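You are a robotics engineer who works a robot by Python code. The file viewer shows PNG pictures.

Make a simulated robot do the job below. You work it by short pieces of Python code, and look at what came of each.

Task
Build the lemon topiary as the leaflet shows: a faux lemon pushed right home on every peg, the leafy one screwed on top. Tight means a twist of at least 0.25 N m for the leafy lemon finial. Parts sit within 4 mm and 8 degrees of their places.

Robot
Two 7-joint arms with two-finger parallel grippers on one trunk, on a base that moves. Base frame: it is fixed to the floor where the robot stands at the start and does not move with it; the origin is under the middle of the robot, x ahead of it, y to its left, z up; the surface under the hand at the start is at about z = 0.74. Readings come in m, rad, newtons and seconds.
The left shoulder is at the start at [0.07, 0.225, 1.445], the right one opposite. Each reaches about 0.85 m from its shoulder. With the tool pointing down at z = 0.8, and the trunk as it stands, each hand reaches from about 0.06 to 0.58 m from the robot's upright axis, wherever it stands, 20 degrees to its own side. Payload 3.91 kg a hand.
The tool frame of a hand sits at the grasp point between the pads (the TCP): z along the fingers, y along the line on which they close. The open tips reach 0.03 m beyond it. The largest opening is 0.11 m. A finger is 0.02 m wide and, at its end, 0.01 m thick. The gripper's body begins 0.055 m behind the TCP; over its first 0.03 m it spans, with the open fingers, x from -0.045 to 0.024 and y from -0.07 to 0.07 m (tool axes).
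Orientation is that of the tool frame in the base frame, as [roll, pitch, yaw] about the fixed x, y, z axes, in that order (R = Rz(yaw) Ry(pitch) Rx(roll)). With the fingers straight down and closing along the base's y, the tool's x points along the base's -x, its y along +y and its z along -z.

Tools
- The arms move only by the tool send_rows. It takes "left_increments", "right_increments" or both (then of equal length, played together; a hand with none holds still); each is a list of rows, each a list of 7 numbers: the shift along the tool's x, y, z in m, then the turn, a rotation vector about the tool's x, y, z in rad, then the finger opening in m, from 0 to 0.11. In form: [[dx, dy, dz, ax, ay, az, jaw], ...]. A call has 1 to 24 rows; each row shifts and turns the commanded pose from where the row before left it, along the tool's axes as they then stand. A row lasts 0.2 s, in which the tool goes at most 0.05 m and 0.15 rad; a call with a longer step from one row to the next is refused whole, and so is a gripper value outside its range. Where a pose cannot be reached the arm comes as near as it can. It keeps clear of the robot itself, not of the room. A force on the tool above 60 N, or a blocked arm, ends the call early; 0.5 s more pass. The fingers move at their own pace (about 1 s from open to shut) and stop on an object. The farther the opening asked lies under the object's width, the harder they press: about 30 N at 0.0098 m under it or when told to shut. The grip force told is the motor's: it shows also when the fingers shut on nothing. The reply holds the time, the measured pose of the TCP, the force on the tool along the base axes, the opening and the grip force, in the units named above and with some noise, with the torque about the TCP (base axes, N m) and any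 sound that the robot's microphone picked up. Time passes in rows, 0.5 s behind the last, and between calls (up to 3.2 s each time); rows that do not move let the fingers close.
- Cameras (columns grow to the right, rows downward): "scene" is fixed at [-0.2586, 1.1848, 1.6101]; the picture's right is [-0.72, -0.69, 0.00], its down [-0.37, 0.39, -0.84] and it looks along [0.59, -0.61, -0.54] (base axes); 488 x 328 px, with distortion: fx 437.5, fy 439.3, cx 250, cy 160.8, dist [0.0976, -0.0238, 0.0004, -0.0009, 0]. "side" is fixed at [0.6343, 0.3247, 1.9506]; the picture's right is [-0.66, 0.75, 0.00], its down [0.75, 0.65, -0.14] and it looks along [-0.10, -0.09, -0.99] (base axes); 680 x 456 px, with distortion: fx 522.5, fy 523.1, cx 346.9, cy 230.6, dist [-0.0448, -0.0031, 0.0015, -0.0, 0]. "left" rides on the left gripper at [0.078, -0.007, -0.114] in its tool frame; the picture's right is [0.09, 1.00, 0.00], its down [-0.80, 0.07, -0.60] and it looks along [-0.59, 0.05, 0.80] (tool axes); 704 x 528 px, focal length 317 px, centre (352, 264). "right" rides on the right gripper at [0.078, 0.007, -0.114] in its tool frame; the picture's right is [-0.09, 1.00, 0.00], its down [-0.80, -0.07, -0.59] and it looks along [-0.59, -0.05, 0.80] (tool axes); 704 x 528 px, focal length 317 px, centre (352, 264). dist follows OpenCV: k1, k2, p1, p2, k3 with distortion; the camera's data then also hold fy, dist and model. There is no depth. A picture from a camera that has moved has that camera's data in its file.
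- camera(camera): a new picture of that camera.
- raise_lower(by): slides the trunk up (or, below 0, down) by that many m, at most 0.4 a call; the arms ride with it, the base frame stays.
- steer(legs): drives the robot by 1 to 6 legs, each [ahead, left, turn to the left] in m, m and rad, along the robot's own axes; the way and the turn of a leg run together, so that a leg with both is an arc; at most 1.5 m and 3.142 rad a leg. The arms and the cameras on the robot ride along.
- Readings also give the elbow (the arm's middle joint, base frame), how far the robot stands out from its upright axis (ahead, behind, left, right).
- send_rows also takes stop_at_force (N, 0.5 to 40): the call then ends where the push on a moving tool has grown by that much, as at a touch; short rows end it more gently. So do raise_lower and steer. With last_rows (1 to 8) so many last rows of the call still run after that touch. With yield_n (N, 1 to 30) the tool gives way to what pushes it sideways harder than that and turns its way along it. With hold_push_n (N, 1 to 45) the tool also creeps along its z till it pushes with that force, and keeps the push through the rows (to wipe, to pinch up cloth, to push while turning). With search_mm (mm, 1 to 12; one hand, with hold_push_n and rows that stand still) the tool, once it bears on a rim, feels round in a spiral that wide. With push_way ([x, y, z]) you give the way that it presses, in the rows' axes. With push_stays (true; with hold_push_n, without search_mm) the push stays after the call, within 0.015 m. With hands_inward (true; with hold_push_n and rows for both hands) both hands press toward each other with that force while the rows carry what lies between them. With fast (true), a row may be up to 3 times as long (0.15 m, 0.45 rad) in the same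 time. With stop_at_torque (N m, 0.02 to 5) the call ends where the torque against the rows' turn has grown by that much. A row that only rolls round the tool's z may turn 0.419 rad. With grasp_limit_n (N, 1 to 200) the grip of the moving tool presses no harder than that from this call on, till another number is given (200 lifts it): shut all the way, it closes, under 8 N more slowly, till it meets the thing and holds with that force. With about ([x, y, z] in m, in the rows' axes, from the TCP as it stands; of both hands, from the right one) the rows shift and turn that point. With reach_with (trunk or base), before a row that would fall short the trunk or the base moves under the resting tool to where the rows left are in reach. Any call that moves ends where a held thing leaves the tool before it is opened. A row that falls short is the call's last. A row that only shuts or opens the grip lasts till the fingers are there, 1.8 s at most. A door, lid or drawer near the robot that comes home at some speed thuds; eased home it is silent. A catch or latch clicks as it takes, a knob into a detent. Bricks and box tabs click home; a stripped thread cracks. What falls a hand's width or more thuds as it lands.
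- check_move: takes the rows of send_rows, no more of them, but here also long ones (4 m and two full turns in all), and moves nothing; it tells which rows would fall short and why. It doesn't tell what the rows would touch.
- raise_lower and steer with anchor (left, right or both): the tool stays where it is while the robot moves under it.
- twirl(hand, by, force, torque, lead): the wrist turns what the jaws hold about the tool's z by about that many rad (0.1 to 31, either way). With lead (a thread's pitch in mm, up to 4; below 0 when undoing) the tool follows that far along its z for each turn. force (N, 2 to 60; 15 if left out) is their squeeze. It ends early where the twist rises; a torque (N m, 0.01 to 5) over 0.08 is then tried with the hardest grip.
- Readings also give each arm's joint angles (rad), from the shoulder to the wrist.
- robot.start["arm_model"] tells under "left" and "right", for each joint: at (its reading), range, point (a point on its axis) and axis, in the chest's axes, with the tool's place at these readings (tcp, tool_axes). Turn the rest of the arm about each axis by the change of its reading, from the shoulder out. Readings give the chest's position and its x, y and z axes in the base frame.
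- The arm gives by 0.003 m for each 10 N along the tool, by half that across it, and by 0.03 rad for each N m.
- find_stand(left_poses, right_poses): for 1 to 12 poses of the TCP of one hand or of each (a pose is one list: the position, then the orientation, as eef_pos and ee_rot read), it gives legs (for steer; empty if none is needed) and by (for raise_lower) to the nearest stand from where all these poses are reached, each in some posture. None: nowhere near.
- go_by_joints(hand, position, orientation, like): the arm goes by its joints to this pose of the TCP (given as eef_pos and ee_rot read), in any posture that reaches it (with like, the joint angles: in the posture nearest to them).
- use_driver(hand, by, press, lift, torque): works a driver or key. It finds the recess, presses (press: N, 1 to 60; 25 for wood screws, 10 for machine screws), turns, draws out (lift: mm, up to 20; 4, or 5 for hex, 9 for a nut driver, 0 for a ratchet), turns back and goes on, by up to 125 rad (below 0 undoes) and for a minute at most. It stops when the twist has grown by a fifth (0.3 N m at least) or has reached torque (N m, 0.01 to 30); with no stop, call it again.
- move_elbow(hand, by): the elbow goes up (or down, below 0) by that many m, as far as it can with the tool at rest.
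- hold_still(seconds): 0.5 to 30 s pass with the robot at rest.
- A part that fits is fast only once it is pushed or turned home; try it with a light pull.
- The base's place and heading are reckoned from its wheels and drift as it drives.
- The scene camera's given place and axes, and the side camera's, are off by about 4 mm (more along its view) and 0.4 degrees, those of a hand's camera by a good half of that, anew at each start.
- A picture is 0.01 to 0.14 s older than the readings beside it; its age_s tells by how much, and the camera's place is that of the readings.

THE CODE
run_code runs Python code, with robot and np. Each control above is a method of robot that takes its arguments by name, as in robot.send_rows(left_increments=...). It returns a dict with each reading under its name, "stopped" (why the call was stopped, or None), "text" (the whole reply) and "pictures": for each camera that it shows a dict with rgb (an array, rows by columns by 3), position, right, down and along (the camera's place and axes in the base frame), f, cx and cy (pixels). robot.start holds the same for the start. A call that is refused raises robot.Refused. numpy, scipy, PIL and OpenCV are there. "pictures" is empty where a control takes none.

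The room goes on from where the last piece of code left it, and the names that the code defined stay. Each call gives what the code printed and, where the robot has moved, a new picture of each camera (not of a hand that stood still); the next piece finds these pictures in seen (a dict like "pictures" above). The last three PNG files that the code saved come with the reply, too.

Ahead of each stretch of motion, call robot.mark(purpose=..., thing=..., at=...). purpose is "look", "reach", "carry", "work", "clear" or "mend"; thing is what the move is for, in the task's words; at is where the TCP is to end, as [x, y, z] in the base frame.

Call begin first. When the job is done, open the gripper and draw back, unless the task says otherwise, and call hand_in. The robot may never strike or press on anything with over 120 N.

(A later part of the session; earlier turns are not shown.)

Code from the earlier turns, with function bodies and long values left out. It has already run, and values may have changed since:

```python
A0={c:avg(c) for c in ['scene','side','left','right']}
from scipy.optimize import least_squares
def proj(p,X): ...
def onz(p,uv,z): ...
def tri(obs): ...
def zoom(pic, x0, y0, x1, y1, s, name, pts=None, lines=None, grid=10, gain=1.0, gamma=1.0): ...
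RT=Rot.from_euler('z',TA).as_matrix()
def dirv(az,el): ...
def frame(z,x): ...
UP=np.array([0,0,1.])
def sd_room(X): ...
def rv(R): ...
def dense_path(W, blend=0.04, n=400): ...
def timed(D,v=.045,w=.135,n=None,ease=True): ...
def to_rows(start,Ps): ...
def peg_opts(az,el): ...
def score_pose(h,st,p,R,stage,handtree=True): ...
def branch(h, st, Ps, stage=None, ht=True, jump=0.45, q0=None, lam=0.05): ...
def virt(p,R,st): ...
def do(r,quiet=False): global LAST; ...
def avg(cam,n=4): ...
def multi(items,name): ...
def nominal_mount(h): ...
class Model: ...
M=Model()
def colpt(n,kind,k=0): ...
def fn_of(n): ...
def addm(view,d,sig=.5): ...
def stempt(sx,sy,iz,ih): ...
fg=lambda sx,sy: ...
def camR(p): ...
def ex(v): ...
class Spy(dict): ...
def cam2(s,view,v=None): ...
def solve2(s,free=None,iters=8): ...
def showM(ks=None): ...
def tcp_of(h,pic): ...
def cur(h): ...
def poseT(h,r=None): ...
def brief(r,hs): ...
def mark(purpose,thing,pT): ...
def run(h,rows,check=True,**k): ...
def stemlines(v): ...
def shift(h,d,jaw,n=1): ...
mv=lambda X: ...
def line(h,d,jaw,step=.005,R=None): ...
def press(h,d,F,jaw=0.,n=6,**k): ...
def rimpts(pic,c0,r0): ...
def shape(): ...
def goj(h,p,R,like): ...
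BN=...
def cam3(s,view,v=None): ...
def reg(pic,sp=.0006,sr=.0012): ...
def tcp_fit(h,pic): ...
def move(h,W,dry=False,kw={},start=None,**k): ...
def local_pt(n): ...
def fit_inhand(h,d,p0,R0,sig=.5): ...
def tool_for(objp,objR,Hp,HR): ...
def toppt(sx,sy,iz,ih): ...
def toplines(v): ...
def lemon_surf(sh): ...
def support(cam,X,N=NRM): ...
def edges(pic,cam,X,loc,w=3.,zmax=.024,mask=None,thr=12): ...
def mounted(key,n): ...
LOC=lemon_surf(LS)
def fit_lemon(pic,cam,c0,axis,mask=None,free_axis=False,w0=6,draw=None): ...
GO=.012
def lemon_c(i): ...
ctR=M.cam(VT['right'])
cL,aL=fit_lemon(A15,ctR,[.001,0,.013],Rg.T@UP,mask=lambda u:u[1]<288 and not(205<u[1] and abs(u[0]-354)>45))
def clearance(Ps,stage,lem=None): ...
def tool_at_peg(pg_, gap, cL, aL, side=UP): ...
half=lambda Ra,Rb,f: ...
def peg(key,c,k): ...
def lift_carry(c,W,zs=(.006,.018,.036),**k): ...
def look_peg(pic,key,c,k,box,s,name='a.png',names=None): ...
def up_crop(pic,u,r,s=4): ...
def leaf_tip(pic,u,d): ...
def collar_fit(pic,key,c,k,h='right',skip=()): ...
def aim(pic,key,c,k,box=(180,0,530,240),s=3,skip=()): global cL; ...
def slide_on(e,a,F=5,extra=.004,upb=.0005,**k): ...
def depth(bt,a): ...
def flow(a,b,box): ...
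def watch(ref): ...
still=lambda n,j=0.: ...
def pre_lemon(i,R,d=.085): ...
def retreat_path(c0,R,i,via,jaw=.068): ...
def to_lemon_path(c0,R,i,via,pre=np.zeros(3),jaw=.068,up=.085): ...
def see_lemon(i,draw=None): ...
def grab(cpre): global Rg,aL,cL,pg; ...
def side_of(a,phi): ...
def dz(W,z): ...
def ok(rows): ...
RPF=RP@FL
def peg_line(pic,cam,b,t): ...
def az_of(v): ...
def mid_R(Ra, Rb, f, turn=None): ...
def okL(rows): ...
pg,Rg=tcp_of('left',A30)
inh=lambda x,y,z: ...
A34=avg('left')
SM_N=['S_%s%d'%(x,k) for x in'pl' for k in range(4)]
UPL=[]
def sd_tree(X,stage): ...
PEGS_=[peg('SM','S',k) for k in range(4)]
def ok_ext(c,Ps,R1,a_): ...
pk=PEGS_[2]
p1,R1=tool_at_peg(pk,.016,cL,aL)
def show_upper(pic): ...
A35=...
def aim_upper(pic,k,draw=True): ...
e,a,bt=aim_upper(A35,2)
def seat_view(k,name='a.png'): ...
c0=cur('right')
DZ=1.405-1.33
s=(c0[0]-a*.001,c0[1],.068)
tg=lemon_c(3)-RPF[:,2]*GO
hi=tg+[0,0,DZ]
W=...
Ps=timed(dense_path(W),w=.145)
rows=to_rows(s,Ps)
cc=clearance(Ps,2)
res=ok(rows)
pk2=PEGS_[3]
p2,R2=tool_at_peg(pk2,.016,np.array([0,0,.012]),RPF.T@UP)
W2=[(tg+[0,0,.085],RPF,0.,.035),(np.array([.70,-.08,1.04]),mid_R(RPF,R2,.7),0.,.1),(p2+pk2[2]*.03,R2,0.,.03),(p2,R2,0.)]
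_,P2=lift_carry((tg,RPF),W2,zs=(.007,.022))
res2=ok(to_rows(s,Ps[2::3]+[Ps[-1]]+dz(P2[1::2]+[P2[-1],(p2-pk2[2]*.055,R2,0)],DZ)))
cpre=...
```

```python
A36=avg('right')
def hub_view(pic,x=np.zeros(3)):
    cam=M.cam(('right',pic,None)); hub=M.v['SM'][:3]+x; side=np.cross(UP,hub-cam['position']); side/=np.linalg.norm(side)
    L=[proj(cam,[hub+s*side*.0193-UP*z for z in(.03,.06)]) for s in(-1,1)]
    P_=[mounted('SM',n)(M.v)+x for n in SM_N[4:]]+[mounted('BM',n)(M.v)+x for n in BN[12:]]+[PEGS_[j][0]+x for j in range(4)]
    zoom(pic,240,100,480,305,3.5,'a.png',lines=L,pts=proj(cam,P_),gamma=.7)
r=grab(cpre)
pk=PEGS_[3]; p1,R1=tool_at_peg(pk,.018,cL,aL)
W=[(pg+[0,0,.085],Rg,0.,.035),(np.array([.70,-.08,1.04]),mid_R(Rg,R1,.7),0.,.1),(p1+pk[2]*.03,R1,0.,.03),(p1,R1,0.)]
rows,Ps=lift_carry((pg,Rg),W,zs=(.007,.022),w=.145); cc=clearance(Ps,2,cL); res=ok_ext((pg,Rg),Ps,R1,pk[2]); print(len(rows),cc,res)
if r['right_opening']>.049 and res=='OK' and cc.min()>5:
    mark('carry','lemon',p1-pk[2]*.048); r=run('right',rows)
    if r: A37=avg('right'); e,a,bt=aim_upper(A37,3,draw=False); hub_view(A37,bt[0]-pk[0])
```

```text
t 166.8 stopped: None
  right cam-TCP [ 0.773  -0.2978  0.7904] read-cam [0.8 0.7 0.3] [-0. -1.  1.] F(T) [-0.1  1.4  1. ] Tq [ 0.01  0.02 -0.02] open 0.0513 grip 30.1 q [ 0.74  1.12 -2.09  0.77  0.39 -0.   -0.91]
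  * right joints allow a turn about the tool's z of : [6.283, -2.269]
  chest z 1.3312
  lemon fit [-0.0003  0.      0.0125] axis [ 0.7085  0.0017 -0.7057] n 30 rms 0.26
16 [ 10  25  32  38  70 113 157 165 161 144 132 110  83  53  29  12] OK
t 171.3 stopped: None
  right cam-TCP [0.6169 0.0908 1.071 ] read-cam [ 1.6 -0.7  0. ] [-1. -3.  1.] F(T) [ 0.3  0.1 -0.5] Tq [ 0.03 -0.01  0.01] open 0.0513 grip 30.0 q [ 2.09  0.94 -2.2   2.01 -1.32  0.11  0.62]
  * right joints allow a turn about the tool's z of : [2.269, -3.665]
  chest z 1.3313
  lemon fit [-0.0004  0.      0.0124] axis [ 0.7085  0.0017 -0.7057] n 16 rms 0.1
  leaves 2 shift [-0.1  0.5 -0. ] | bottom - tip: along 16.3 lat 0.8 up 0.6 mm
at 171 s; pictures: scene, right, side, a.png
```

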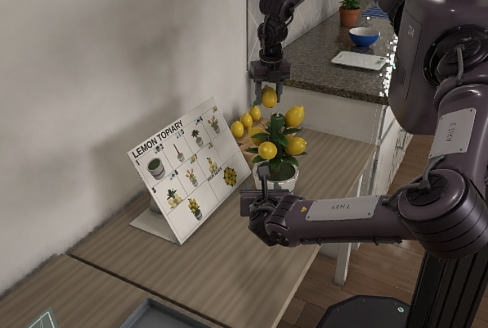

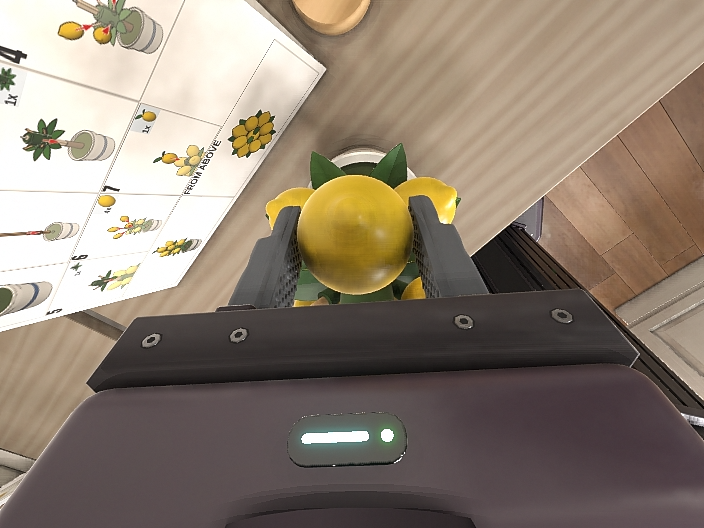

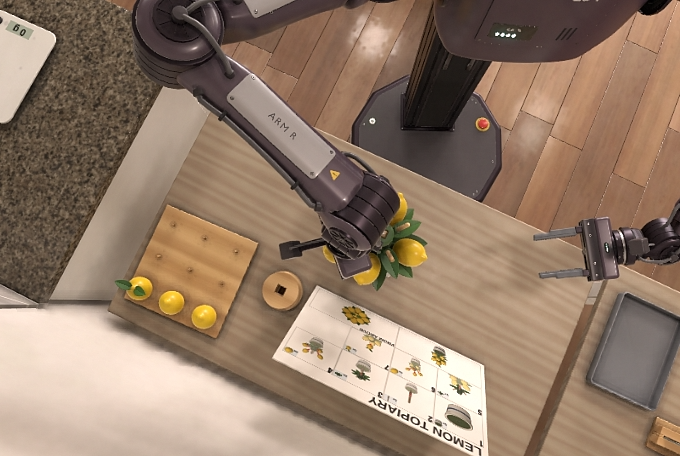

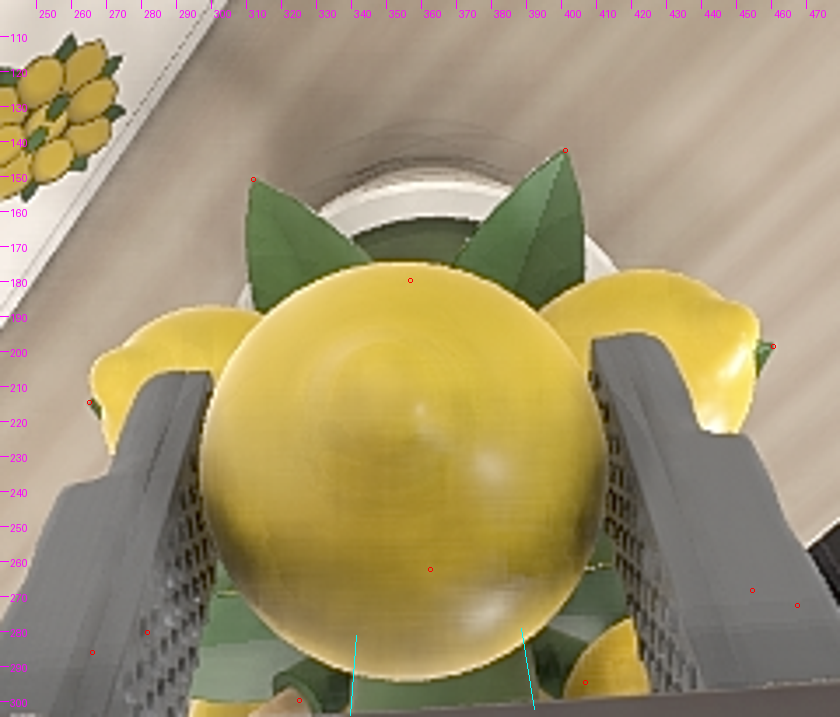

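```python
mark('work','lemon',p1-pk[2]*.048)
r=slide_on(e,a,F=12,extra=.003,upb=-.0004); depth(bt,a)
UPL.append(3); c0=cur('right'); a_last=a
def plan_next(c0,a_last,pre,i,vias,k,cvias,turn=None,turn_back=None):
    s=(c0[0]-a_last*pre,c0[1],.068); tg=lemon_c(i)-RPF[:,2]*GO; out=a_last*[1,1,0]/np.linalg.norm(a_last[:2])
    W=[s,(c0[0]-c0[1][:,2]*.075+out*.004,c0[1],.068,.025)]+[(np.array(v[0]),mid_R(c0[1],RPF,v[1],turn_back),.068,.08) for v in vias]+[(tg-RPF[:,2]*.11,RPF,.068,.04),(tg-RPF[:,2]*.02,RPF,.068)]
    Ps=timed(dense_path(W),w=.145)[:-1]+[(tg-RPF[:,2]*d,RPF,.068) for d in(.016,.005,0)]; rows=to_rows(s,Ps)
    print('reach',len(rows),clearance(Ps,2),ok(rows[:24]))
    pk2=PEGS_[k]; cl=np.array([0,0,.012]); p2,R2=tool_at_peg(pk2,.018,cl,RPF.T@UP)
    W2=[(tg+[0,0,.1],RPF,0.,.035)]+[(np.array(v[0]),mid_R(RPF,R2,v[1],turn),0.,.08) for v in cvias]+[(p2+pk2[2]*.035,R2,0.,.03),(p2,R2,0.)]
    r2,P2=lift_carry((tg,RPF),W2,zs=(.007,.022),w=.145); print('carry',len(r2),clearance(P2,2,cl),ok(to_rows(s,Ps[3::4]+[Ps[-1]]+P2[1::2]+[P2[-1],(p2-pk2[2]*.055,R2,0)])))
    return rows,Ps,W
rows,Ps,W=plan_next(c0,a_last,.002,8,[([.70,-.03,1.06],.45)],0,[([.74,-.02,1.05],.5),([.70,.17,1.10],.9)])
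_=plan_next(c0,a_last,.002,8,[([.70,-.03,1.06],.45)],1,[([.72,-.02,1.07],.35),([.64,.19,1.14],.7),([.53,.24,1.12],.95)])
```

```text
t 174.2 stopped: None
  right cam-TCP [0.5946 0.1123 1.0371] read-cam [-0.6 -1.4 -0.8] [-0. -0.  3.] F(T) [ 3.  -2.5  8.4] Tq [-0.06  0.06  0.02] open 0.0513 grip 29.1 q [ 1.99  0.88 -2.19  2.04 -1.26  0.03  0.72]
  * right joints allow a turn about the tool's z of : [2.269, -3.84]
  chest z 1.33
  bottom - boss: along 0.5 lat 0.2 up 2.3 mm
reach 16 [  0  17  21  42  70  68  74  83 107  91  72  49  28  23  22  18] OK
carry 17 [11 26 46 61 75 84 85 70 71 57 53 62 62 65 52 29 12] OK
reach 16 [  0  17  21  42  70  68  74  83 107  91  72  49  28  23  22  18] OK
carry 23 [11 26 47 62 77 90 90 83 90 76 68 56 37 34 47 61 61 60 59 65 53 29 12] OK
at 174 s; pictures: scene, right, side
```

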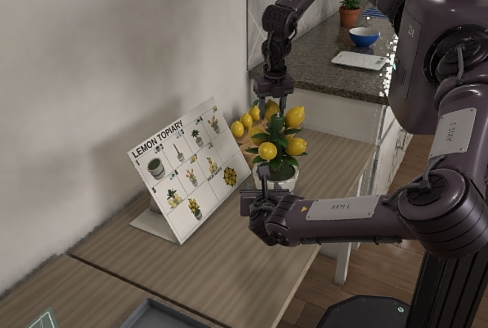

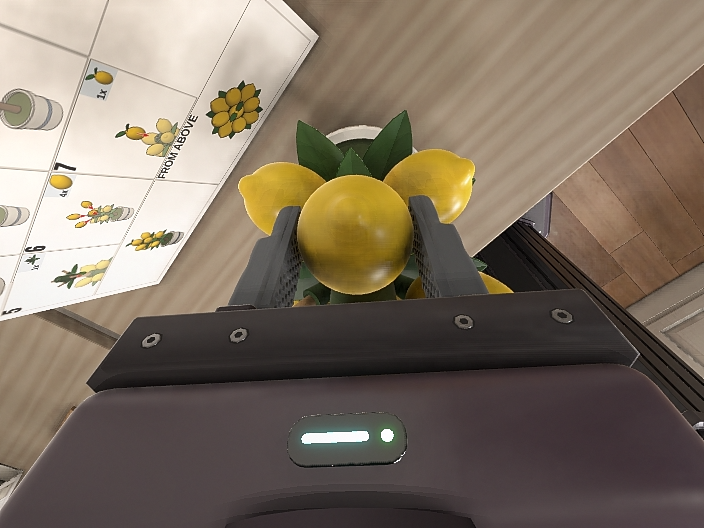

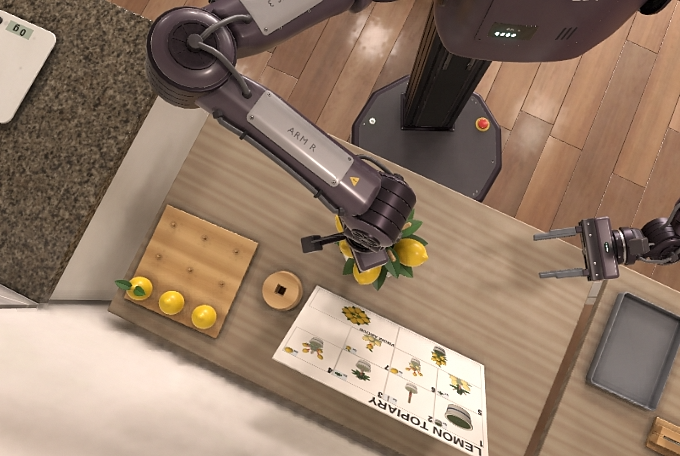

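```python
rows,Ps,W=plan_next(c0,a_last,.003,8,[([.70,-.03,1.06],.45)],1,[([.72,-.02,1.07],.35),([.64,.19,1.14],.7),([.53,.24,1.12],.95)])
mark('clear','lemon',W[1][0]); r=do(robot.send_rows(right_increments=still(1,.068)),True)
mark('reach','lemon',Ps[-1][0]); r=run('right',rows); cpre=see_lemon(8); A38=avg('right')
if np.abs(cpre-[0,0,.012]).max()<.007:
    r=grab(cpre)
    pk=PEGS_[1]; p1,R1=tool_at_peg(pk,.018,cL,aL)
    W=[(pg+[0,0,.1],Rg,0.,.035)]+[(np.array(v[0]),mid_R(Rg,R1,v[1]),0.,.08) for v in[([.72,-.02,1.07],.35),([.64,.19,1.14],.7),([.53,.24,1.12],.95)]]+[(p1+pk[2]*.035,R1,0.,.03),(p1,R1,0.)]
    rows,Ps=lift_carry((pg,Rg),W,zs=(.007,.022),w=.145); cc=clearance(Ps,2,cL); res=ok_ext((pg,Rg),Ps,R1,pk[2]); print(len(rows),cc,res)
    if r['right_opening']>.049 and res=='OK' and cc.min()>5:
        mark('carry','lemon',p1-pk[2]*.048); r=run('right',rows)
        if r: A39=avg('right'); e,a,bt=aim_upper(A39,1,draw=False); hub_view(A39,bt[0]-pk[0])
```

```text
reach 16 [  0  17  21  41  70  68  74  83 107  91  72  50  28  23  22  18] OK
carry 23 [11 26 47 62 77 90 90 83 90 76 68 56 37 34 47 61 61 60 59 65 53 29 12] OK
t 179.7 stopped: None
  right cam-TCP [ 0.8449 -0.1366  0.7874] read-cam [ 2.1 -0.1  0.5] [-0.  0.  2.] F(T) [0.7 0.2 0. ] Tq [-0.02 -0.    0.02] open 0.0684 grip 0.0 q [ 1.    0.92 -2.15  0.85  0.1  -0.18 -0.91]
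  * right joints allow a turn about the tool's z of : [6.283, -2.269]
  chest z 1.3278
  lemon fit [ 0.0033 -0.0014  0.0117] axis [ 0.7006 -0.0009 -0.7135] n 60 rms 0.16
  by pose [ 0.0041 -0.002   0.0114]
t 181.5 stopped: None
  right cam-TCP [ 0.8489 -0.1346  0.7897] read-cam [ 0.4 -1.2  0.2] [ 5. -0. -1.] F(T) [-0.3 -0.6  0.7] Tq [ 0.    0.   -0.02] open 0.0514 grip 30.0 q [ 1.01  0.92 -2.14  0.86  0.1  -0.18 -0.92]
  * right joints allow a turn about the tool's z of : [6.283, -2.269]
  chest z 1.3277
  lemon fit [-0.0001 -0.      0.0108] axis [ 0.7032  0.0035 -0.711 ] n 28 rms 0.25
23 [11 26 46 61 76 89 91 83 91 76 68 56 37 34 47 62 61 60 60 66 53 29 12] OK
t 187.2 stopped: None
  right cam-TCP [0.5036 0.2033 1.0741] read-cam [ 1.  -0.2 -1.2] [-1. -0. -0.] F(T) [ 0.9  0.1 -0.1] Tq [ 0.02 -0.01  0.  ] open 0.0514 grip 30.0 q [ 2.    0.71 -2.03  2.18 -1.17  0.21 -2.08]
  * right joints allow a turn about the tool's z of : [5.061, -1.047]
  chest z 1.3298
  lemon fit [-0.0001 -0.0001  0.011 ] axis [ 0.7032  0.0035 -0.711 ] n 19 rms 0.11
  leaves 2 shift [-0.6 -0.5  0.2] | bottom - tip: along 19.9 lat -0.2 up 3.7 mm
at 187 s; pictures: scene, right, side, a.png
```

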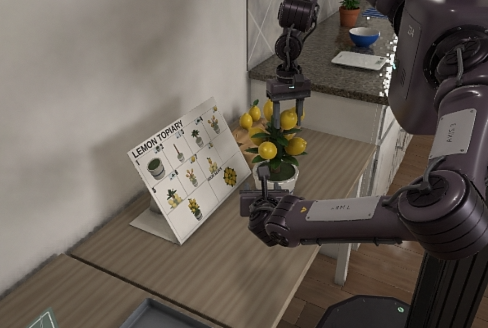

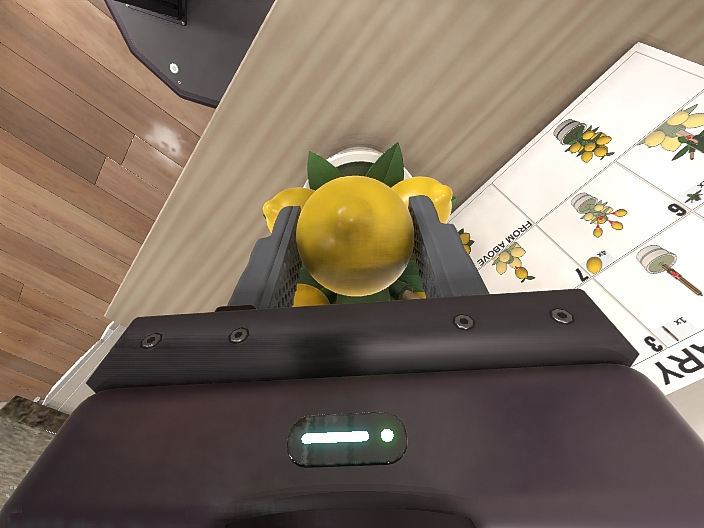

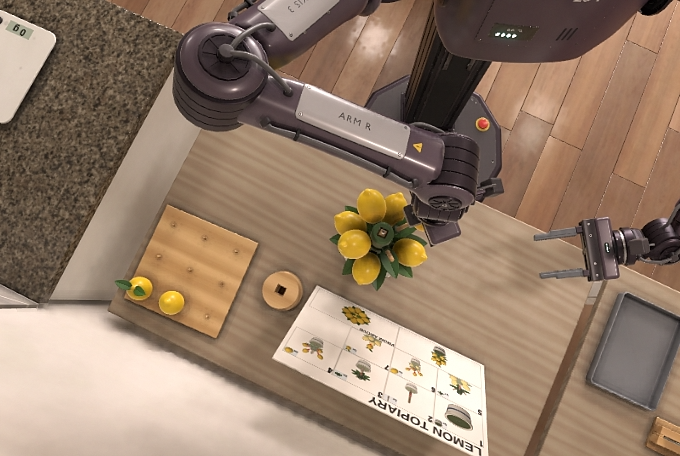

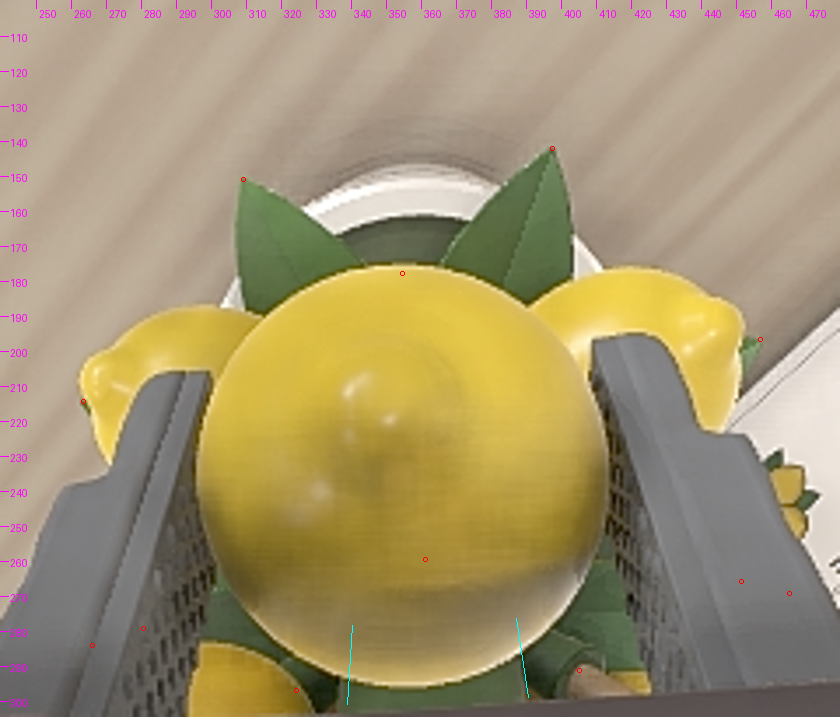

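```python
import inspect
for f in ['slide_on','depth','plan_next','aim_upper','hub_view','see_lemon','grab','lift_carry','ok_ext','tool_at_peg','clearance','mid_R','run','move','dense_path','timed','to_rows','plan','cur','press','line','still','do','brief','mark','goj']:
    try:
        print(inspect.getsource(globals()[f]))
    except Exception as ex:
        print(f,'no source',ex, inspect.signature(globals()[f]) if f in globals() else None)
print(e,a,bt,pk,p1,cL,aL,UPL)
```

```text
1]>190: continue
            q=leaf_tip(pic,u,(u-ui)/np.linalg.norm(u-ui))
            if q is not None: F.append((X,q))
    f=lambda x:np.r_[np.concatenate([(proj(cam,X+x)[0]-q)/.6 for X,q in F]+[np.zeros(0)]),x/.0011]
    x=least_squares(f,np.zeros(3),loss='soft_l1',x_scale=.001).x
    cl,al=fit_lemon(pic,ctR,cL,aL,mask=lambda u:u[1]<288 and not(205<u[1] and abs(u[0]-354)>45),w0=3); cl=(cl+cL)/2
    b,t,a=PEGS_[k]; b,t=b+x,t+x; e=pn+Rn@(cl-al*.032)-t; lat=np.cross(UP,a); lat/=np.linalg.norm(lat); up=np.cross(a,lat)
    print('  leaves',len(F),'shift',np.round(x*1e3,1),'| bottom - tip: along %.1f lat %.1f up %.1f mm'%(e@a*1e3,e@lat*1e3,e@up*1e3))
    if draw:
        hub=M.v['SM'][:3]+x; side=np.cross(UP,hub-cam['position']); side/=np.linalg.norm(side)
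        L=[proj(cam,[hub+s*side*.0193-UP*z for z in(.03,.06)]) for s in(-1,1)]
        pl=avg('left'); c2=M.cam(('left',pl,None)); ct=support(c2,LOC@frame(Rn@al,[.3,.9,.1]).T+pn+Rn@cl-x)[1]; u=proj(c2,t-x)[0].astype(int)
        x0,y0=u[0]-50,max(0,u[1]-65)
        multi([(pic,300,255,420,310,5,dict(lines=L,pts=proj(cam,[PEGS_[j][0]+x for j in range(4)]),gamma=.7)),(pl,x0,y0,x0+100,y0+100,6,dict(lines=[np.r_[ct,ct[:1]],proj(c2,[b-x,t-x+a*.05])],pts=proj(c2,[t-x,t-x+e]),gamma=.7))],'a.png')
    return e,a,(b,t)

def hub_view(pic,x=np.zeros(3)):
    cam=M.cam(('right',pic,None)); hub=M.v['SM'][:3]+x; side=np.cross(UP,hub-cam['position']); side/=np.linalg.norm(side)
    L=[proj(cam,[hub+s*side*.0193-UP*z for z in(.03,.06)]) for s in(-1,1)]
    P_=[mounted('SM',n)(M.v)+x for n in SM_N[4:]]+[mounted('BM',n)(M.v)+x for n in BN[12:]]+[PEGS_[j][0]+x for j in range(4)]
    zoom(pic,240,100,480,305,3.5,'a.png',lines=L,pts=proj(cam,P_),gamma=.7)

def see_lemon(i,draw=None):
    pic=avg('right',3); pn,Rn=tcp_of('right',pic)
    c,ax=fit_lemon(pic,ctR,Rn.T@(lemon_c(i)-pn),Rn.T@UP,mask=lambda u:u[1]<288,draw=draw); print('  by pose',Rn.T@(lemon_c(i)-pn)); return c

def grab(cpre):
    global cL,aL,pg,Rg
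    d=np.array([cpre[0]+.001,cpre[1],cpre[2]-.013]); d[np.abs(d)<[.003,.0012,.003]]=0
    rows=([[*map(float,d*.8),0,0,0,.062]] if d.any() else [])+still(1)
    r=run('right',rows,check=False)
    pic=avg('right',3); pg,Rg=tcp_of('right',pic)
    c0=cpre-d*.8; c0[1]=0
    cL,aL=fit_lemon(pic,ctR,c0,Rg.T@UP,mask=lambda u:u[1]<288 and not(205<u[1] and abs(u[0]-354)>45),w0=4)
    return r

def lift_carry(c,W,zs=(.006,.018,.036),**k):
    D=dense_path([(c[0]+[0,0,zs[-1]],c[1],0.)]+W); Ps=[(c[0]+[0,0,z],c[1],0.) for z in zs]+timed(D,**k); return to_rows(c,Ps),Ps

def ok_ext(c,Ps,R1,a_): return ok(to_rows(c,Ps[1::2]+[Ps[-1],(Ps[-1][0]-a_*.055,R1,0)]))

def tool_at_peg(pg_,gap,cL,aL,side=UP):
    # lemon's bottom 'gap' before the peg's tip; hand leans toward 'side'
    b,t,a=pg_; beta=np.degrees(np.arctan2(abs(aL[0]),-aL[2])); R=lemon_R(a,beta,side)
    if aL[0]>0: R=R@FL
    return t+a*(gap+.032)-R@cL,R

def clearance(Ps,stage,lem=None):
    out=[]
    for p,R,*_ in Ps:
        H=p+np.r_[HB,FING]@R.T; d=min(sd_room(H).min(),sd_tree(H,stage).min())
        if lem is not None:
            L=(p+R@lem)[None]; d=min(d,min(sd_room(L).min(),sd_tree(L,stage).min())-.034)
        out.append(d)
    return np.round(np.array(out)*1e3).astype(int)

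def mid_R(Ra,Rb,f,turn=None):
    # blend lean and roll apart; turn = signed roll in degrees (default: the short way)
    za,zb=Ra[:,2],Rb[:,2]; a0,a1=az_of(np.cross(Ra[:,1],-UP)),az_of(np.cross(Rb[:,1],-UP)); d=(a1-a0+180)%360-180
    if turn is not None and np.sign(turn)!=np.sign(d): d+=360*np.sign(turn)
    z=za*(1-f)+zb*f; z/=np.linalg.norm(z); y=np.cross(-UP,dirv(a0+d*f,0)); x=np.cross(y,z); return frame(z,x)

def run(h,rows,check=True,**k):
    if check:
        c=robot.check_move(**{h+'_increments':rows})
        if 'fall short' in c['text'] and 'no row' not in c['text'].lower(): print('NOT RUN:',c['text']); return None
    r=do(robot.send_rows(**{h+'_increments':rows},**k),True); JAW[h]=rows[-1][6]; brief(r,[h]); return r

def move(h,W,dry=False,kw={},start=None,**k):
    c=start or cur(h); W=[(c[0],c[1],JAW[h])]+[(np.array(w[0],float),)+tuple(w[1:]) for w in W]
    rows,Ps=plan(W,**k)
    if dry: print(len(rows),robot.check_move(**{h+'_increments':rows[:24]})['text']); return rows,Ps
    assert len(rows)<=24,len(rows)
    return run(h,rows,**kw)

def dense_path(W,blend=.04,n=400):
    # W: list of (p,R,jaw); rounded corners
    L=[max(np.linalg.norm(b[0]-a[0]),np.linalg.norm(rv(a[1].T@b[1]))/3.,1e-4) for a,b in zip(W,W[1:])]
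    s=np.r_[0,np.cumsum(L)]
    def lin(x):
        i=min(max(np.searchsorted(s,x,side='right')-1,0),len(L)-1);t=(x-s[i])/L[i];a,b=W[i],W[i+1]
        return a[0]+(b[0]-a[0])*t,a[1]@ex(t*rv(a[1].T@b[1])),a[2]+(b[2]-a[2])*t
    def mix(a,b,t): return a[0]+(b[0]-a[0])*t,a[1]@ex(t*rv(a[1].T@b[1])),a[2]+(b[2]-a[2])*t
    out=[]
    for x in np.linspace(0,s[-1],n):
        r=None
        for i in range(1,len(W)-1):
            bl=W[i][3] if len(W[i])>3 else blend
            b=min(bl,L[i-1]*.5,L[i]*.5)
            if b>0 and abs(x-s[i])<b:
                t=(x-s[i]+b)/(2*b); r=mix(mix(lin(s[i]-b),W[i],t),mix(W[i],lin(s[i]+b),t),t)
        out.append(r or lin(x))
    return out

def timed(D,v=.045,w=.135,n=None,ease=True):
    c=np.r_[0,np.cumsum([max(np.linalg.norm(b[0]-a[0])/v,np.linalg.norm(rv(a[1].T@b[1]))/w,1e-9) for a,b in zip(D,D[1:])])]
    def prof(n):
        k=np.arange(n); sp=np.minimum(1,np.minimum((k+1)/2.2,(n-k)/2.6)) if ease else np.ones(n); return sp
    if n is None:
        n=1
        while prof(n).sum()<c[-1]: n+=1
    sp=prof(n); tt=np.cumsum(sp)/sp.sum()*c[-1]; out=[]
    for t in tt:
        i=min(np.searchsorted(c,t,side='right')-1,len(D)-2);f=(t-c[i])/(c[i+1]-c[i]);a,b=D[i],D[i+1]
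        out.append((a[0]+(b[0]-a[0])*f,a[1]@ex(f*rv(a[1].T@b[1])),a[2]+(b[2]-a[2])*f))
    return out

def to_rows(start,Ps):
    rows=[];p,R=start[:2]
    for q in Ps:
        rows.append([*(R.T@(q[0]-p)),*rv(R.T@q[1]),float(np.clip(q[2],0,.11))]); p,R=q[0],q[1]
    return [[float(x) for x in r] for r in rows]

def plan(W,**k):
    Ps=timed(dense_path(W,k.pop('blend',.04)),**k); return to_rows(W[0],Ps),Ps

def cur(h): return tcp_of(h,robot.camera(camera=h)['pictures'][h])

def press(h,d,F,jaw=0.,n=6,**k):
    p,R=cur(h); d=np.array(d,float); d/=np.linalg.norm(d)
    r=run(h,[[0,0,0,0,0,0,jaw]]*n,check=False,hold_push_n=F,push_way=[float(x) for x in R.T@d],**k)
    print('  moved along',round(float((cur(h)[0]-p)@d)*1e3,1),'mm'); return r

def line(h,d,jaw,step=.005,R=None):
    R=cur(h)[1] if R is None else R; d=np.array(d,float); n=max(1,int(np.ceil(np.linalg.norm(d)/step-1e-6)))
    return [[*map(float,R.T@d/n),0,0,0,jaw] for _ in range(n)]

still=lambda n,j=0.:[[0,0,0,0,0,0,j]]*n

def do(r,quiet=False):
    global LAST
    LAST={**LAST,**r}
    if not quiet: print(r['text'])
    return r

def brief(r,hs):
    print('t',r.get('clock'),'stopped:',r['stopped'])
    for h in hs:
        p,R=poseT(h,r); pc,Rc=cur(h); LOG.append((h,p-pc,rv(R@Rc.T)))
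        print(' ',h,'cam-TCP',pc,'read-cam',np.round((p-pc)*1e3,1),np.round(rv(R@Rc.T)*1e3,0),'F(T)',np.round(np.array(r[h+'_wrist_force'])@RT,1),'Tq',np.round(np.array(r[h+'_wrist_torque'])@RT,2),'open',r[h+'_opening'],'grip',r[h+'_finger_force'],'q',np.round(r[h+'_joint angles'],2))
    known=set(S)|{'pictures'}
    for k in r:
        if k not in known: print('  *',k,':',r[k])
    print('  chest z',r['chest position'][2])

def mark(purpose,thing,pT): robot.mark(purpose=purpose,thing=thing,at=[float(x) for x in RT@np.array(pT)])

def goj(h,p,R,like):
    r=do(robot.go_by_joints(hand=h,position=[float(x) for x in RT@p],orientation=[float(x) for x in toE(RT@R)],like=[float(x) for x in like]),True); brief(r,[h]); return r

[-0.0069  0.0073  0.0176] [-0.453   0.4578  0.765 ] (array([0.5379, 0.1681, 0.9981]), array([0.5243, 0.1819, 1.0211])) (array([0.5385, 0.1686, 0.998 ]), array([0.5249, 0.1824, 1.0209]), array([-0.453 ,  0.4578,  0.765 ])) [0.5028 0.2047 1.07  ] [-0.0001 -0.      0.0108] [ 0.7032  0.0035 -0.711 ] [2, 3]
at 187 s; pictures: none, as the robot has not moved
```

```python
mark('work','lemon',p1-pk[2]*.048); r=slide_on(e,a,F=12,extra=.003,upb=-.0004); depth(bt,a)
pic=avg('right'); hub_view(pic,bt[0]-pk[0])
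```

```text
t 190.8 stopped: stopped in row 14 (right hand): the force on the tool changed by as much as was asked; the commanded pose now lies on the row's line, as far along as the tool got
  right cam-TCP [0.5226 0.1833 1.0338] read-cam [2.4 0.1 1.3] [-1. -0.  1.] F(T) [-0.8 -0.1  2.4] Tq [ 0.01 -0.    0.02] open 0.0514 grip 30.1 q [ 1.93  0.76 -2.11  2.13 -1.13  0.12 -2.2 ]
  * right joints allow a turn about the tool's z of : [5.236, -0.873]
  * stopped in row 14 (right hand) : the force on the tool changed by as much as was asked; the commanded pose now lies on the row's line, as far along as the tool got
  chest z 1.3297
  bottom - boss: along 1.4 lat 0.3 up -1.2 mm
at 191 s; pictures: scene, right, side, a.png
```

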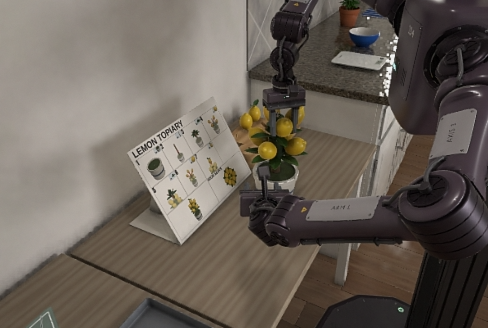

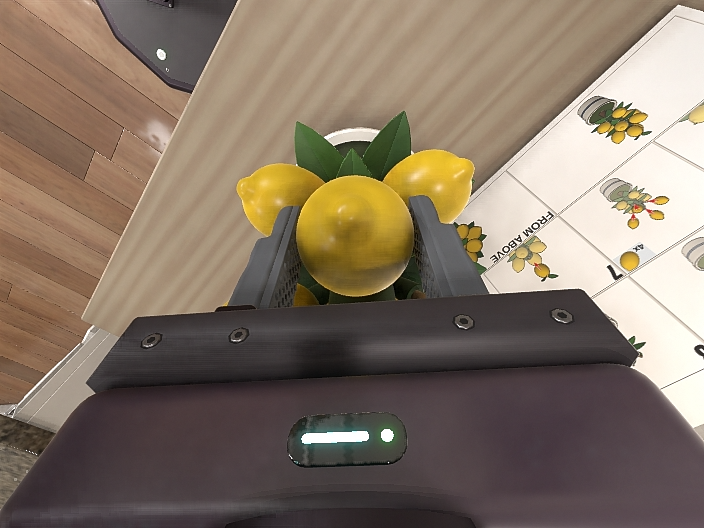

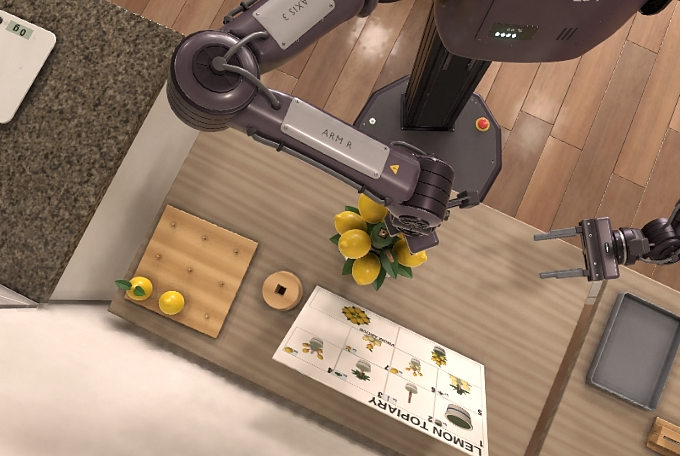

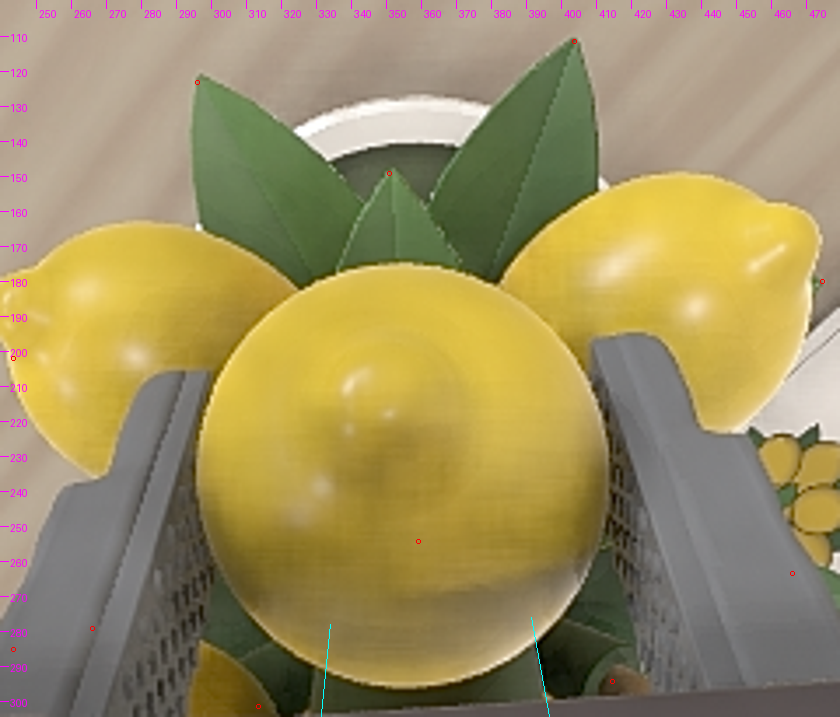

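```python
UPL.append(1); c0=cur('right'); a_last=a
rows,Ps,W=plan_next(c0,a_last,.001,7,[([.55,.20,1.14],.12),([.66,.13,1.13],.35),([.74,-.04,1.05],.65)],0,[([.74,-.02,1.05],.5),([.70,.17,1.10],.9)])
for p,R,j in Ps: print(np.round(p,3),np.round(R[:,2],2),round(az_of(np.cross(R[:,1],-UP))))
print(RPF, lemon_c(7))
```

```text
reach 24 [  0  15  35  44  49  53  46  36  35  46  65  72  84 103 111 130 123 121 102  69  45  30  22  18] OK
carry 18 [ 11  26  47  59  72  90 109 107  85  78  59  53  62  61  65  53  29  12] OK
[0.523 0.183 1.053] [-0.06  0.06 -1.  ] 134
[0.524 0.182 1.094] [-0.06  0.06 -1.  ] 134
[0.535 0.19  1.122] [-0.02  0.06 -1.  ] 127
[0.551 0.194 1.134] [ 0.03  0.06 -1.  ] 119
[0.573 0.185 1.138] [ 0.08  0.06 -1.  ] 112
[0.601 0.168 1.135] [ 0.13  0.06 -0.99] 104
[0.628 0.149 1.132] [ 0.18  0.06 -0.98] 96
[0.652 0.128 1.126] [ 0.22  0.06 -0.97] 88
[0.672 0.102 1.116] [ 0.27  0.06 -0.96] 79
[0.687 0.072 1.103] [ 0.32  0.06 -0.95] 71
[0.702 0.041 1.088] [ 0.36  0.06 -0.93] 63
[0.716 0.011 1.074] [ 0.41  0.05 -0.91] 54
[ 0.729 -0.02   1.056] [ 0.45  0.04 -0.89] 45
[ 0.74  -0.052  1.033] [ 0.5   0.04 -0.87] 37
[ 0.748 -0.083  1.005] [ 0.54  0.04 -0.84] 29
[ 0.753 -0.114  0.973] [ 0.58  0.04 -0.81] 22
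[ 0.759 -0.145  0.941] [ 0.62  0.04 -0.78] 15
[ 0.765 -0.175  0.909] [ 0.66  0.02 -0.75] 8
[ 0.773 -0.204  0.876] [ 0.7   0.01 -0.72] 2
[ 0.799 -0.214  0.841] [ 0.71  0.   -0.71] 0
[ 0.823 -0.214  0.817] [ 0.71 -0.   -0.71] 0
[ 0.838 -0.214  0.802] [ 0.71 -0.   -0.71] 0
[ 0.846 -0.214  0.794] [ 0.71 -0.   -0.71] 0
[ 0.849 -0.214  0.791] [ 0.71 -0.   -0.71] 0
[[ 0.7071 -0.      0.7071]
 [-0.     -1.     -0.    ]
 [ 0.7071  0.     -0.7071]] [ 0.858  -0.2143  0.7821]
at 191 s; pictures: scene, side
```

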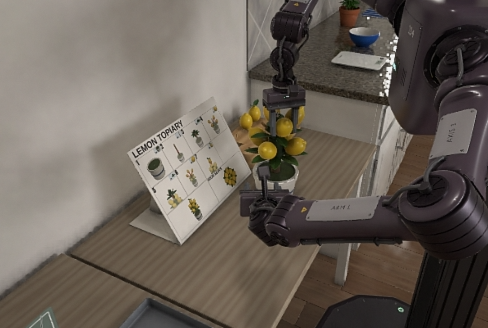

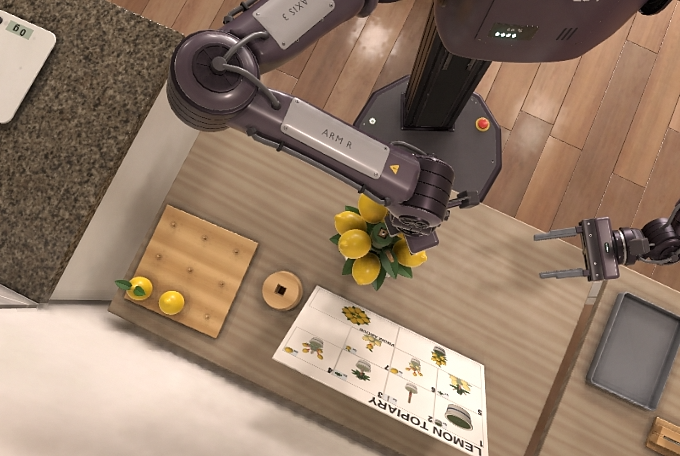

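```python
ps=avg('side',6); psc=avg('scene',6)
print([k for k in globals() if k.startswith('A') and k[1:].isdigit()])
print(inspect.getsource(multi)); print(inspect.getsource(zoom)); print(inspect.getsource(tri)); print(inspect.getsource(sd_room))
fin=np.array([.860,-.294,.80])
for n in ['A34','A36','A38']:
    P=globals()[n]; 
    print(n,type(P),list(P.keys()))
```

```text
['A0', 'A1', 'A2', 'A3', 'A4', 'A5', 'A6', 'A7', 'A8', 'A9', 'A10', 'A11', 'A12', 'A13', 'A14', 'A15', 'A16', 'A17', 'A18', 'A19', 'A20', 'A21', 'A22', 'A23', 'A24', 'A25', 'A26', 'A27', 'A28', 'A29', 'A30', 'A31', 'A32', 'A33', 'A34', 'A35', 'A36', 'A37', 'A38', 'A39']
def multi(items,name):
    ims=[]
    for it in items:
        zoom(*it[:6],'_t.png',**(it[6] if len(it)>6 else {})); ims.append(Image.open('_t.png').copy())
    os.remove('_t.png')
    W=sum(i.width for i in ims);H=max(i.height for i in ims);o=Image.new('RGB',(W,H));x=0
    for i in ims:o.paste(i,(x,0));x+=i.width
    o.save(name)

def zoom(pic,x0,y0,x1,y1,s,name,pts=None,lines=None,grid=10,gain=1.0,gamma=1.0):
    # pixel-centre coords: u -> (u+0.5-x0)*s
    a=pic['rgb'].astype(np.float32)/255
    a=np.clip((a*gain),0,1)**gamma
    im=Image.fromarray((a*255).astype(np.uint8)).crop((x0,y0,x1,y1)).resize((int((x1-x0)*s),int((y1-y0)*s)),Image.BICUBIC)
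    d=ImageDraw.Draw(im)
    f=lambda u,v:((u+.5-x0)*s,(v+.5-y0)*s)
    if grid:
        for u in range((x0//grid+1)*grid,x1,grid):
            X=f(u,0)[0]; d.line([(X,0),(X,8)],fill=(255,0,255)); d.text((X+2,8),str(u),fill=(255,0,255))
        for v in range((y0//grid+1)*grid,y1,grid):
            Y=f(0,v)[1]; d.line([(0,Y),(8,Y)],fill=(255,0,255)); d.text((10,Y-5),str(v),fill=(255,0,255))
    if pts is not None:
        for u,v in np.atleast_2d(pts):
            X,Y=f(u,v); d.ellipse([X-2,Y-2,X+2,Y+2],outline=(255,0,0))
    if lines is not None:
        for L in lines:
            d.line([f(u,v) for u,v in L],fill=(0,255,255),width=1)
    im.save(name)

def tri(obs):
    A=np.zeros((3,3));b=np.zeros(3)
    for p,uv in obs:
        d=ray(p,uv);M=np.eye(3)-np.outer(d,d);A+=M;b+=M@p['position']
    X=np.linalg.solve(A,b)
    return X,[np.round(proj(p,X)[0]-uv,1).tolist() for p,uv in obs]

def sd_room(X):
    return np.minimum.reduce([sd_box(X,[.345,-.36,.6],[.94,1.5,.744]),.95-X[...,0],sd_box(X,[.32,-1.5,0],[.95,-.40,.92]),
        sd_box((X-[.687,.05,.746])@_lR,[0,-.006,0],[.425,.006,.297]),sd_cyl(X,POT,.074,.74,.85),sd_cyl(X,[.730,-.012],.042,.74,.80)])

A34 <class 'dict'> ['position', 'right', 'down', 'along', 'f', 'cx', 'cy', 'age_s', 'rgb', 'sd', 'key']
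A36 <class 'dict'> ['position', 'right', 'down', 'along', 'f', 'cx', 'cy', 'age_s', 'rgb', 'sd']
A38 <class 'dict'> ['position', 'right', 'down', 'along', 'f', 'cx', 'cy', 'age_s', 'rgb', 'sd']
at 191 s; pictures: none, as the robot has not moved
```

```python
cams={'A36':(A36,M.cam(('right',A36,None))),'A38':(A38,M.cam(('right',A38,None))),'side':(ps,M.cam(('side',A0['side'],'odo0'))),'scene':(psc,M.cam(('scene',A0['scene'],'odo0')))}
its=[]
for n,(P,c) in cams.items():
    u=proj(c,fin+[0,0,.015])[0].astype(int); print(n,u,c['position'])
    h=60 if n[0]=='A' else 30
    its.append((P,u[0]-h,u[1]-h,u[0]+h,u[1]+h,360/h,dict(gamma=.8)))
multi(its[:2],'a.png'); multi(its[2:],'b.png')
```

```text
A36 [327  22] [ 0.7465 -0.3036  0.9241]
A38 [837 155] [ 0.8206 -0.1427  0.9212]
side [133 287] [0.6997 0.1356 1.9481]
scene [254 106] [0.0885 1.2109 1.6102]
at 191 s; pictures: a.png, b.png
```

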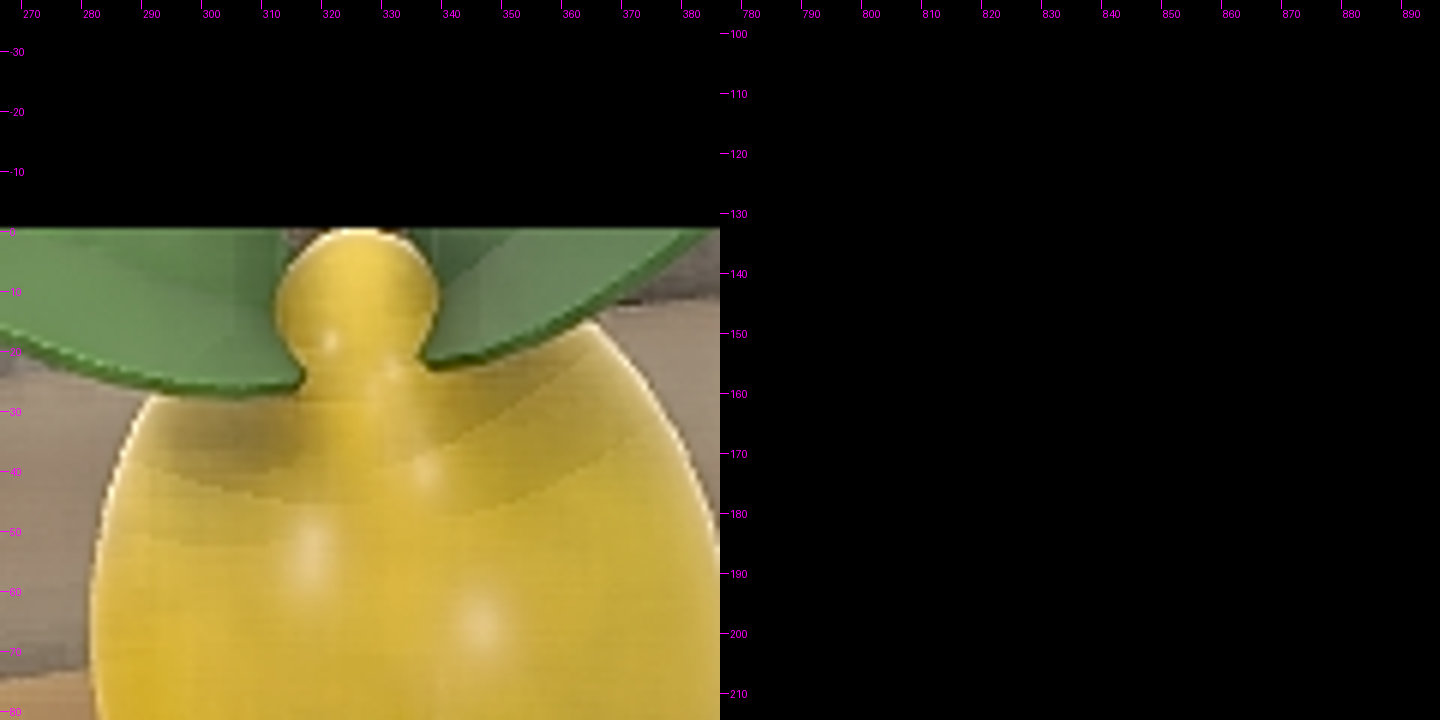

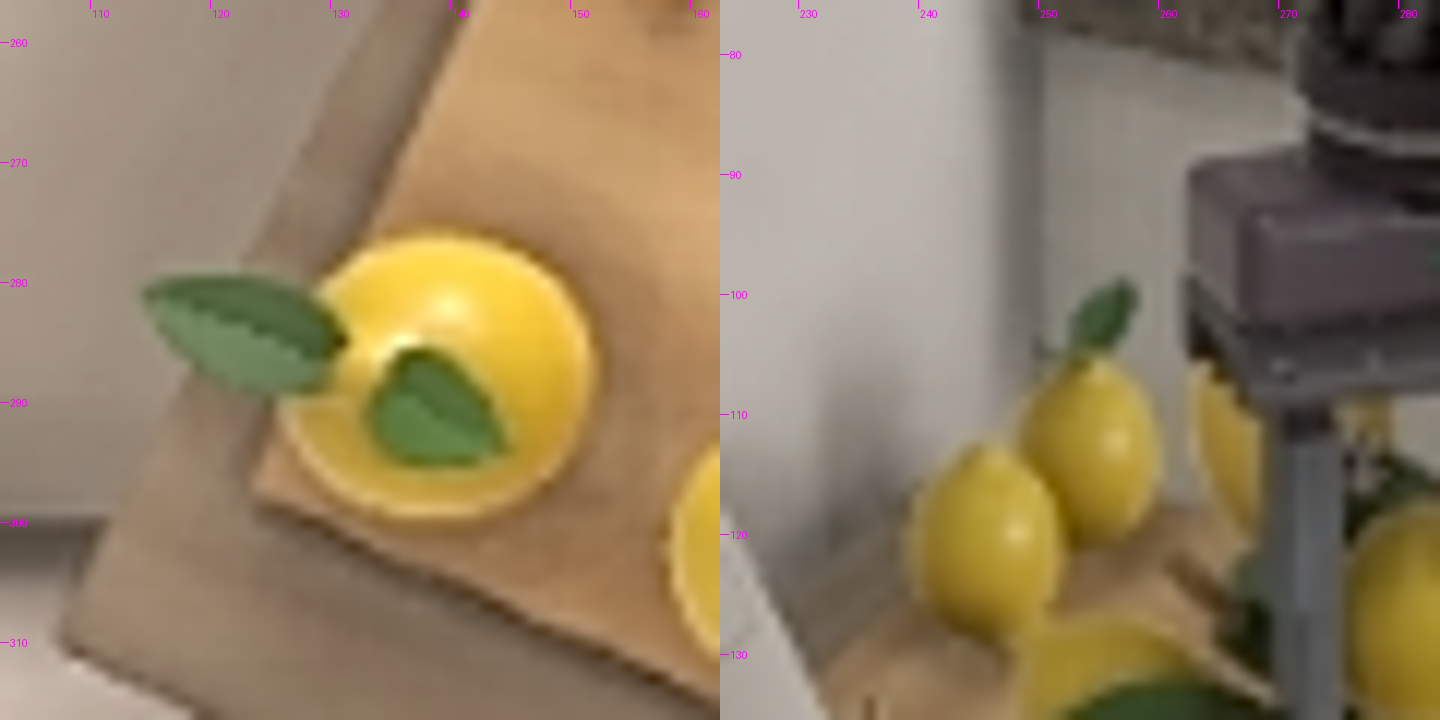

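```python
cs,cc=cams['side'][1],cams['scene'][1]
LT1,res=tri([(cs,np.array([114.3,281.0])),(cc,np.array([257.6,98.7]))]); print(LT1,res)
print('other tip at same z',onz(cs,np.array([145,294.3]),LT1[2]))
c34=M.cam(('left',A34,None)); print(c34['position'],proj(c34,fin))
for i in range(20,40):
    P=globals()['A%d'%i]
    if 'rgb' in P:
        print(i,P.get('key'),P['rgb'].shape,np.round(np.array(P['position'])@RT,3),np.round(np.array(P['along'])@RT,2), proj(M.cam(('right',P,None)),fin)[0].round())
    else: print(i,list(P.keys()))
```

```text
[ 0.8638 -0.3297  0.8337] [[0.0, 0.6], [0.3, -0.0]]
other tip at same z [ 0.86   -0.2569  0.8337]
[0.4181 0.5279 1.1738] [[363.1828  78.7883]]
20 None (528, 704, 3) [0.563 0.154 1.086] [ 0.45 -0.05 -0.89] [ 37. 397.]
21 None (528, 704, 3) [0.571 0.153 1.09 ] [ 0.43 -0.05 -0.9 ] [ 34. 393.]
22 None (528, 704, 3) [0.565 0.153 1.088] [ 0.43 -0.05 -0.9 ] [ 34. 397.]
23 None (528, 704, 3) [0.553 0.193 1.112] [ 0.06  0.43 -0.9 ] [ -834. -1629.]
24 None (528, 704, 3) [0.552 0.151 1.086] [ 0.05  0.43 -0.9 ] [ -954. -1670.]
25 None (528, 704, 3) [0.515 0.137 1.114] [-0.43  0.05 -0.9 ] [ 1563. -1159.]
26 None (528, 704, 3) [0.555 0.14  1.088] [-0.43  0.05 -0.9 ] [ 1661. -1098.]
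27 None (528, 704, 3) [ 0.553 -0.052  1.085] [ 0.05  0.74 -0.68] [-3040. -3363.]
28 None (528, 704, 3) [ 0.552 -0.013  1.059] [ 0.05  0.73 -0.68] [7842. 8326.]
29 e_12 (528, 704, 3) [0.493 0.549 1.074] [ 0.16 -0.03 -0.99] [1151.  111.]
30 None (528, 704, 3) [0.613 0.566 0.941] [ 0.16 -0.03 -0.99] [1747.  158.]
31 None (528, 704, 3) [0.567 0.261 1.259] [-0.05 -0.15 -0.99] [175. -41.]
32 None (528, 704, 3) [0.567 0.176 1.24 ] [-0.05 -0.14 -0.99] [164.  -8.]
33 None (528, 704, 3) [0.569 0.179 1.169] [-0.05 -0.15 -0.99] [135. -58.]
34 e_13 (528, 704, 3) [0.42  0.528 1.175] [ 0.27 -0.55 -0.79] [365.  81.]
35 None (528, 704, 3) [0.45 0.05 1.19] [ 0.41  0.33 -0.85] [-73. 163.]
36 None (528, 704, 3) [ 0.747 -0.304  0.926] [ 0.15  0.05 -0.99] [332.  53.]
37 None (528, 704, 3) [0.66  0.038 1.191] [-0.33  0.4  -0.85] [  502. -1010.]
38 None (528, 704, 3) [ 0.821 -0.144  0.923] [ 0.14  0.05 -0.99] [778. 175.]
39 None (528, 704, 3) [0.461 0.257 1.194] [ 0.33 -0.41 -0.85] [336. 435.]
at 191 s; pictures: none, as the robot has not moved
```

```python
mark('clear','lemon',W[1][0]); do(robot.send_rows(right_increments=still(1,.068)),True)
mark('reach','lemon',Ps[-1][0]); run('right',rows); cpre=see_lemon(7); print(cpre); A40=avg('right')
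```

```text
t 197.5 stopped: None
  right cam-TCP [ 0.8501 -0.212   0.7919] read-cam [ 1.7 -0.4 -0.7] [ 3. -1.  1.] F(T) [-0.2  0.1 -0.3] Tq [ 0.04  0.02 -0.02] open 0.0674 grip 0.0 q [ 0.88  0.92 -2.12  0.62  0.2   0.   -0.88]
  * right joints allow a turn about the tool's z of : [6.283, -2.443]
  chest z 1.3303
  lemon fit [-0.0009  0.003   0.0127] axis [ 0.706   0.0034 -0.7082] n 54 rms 0.19
  by pose [-0.0014  0.0023  0.0125]
[-0.0009  0.003   0.0127]
at 198 s; pictures: scene, right, side
```

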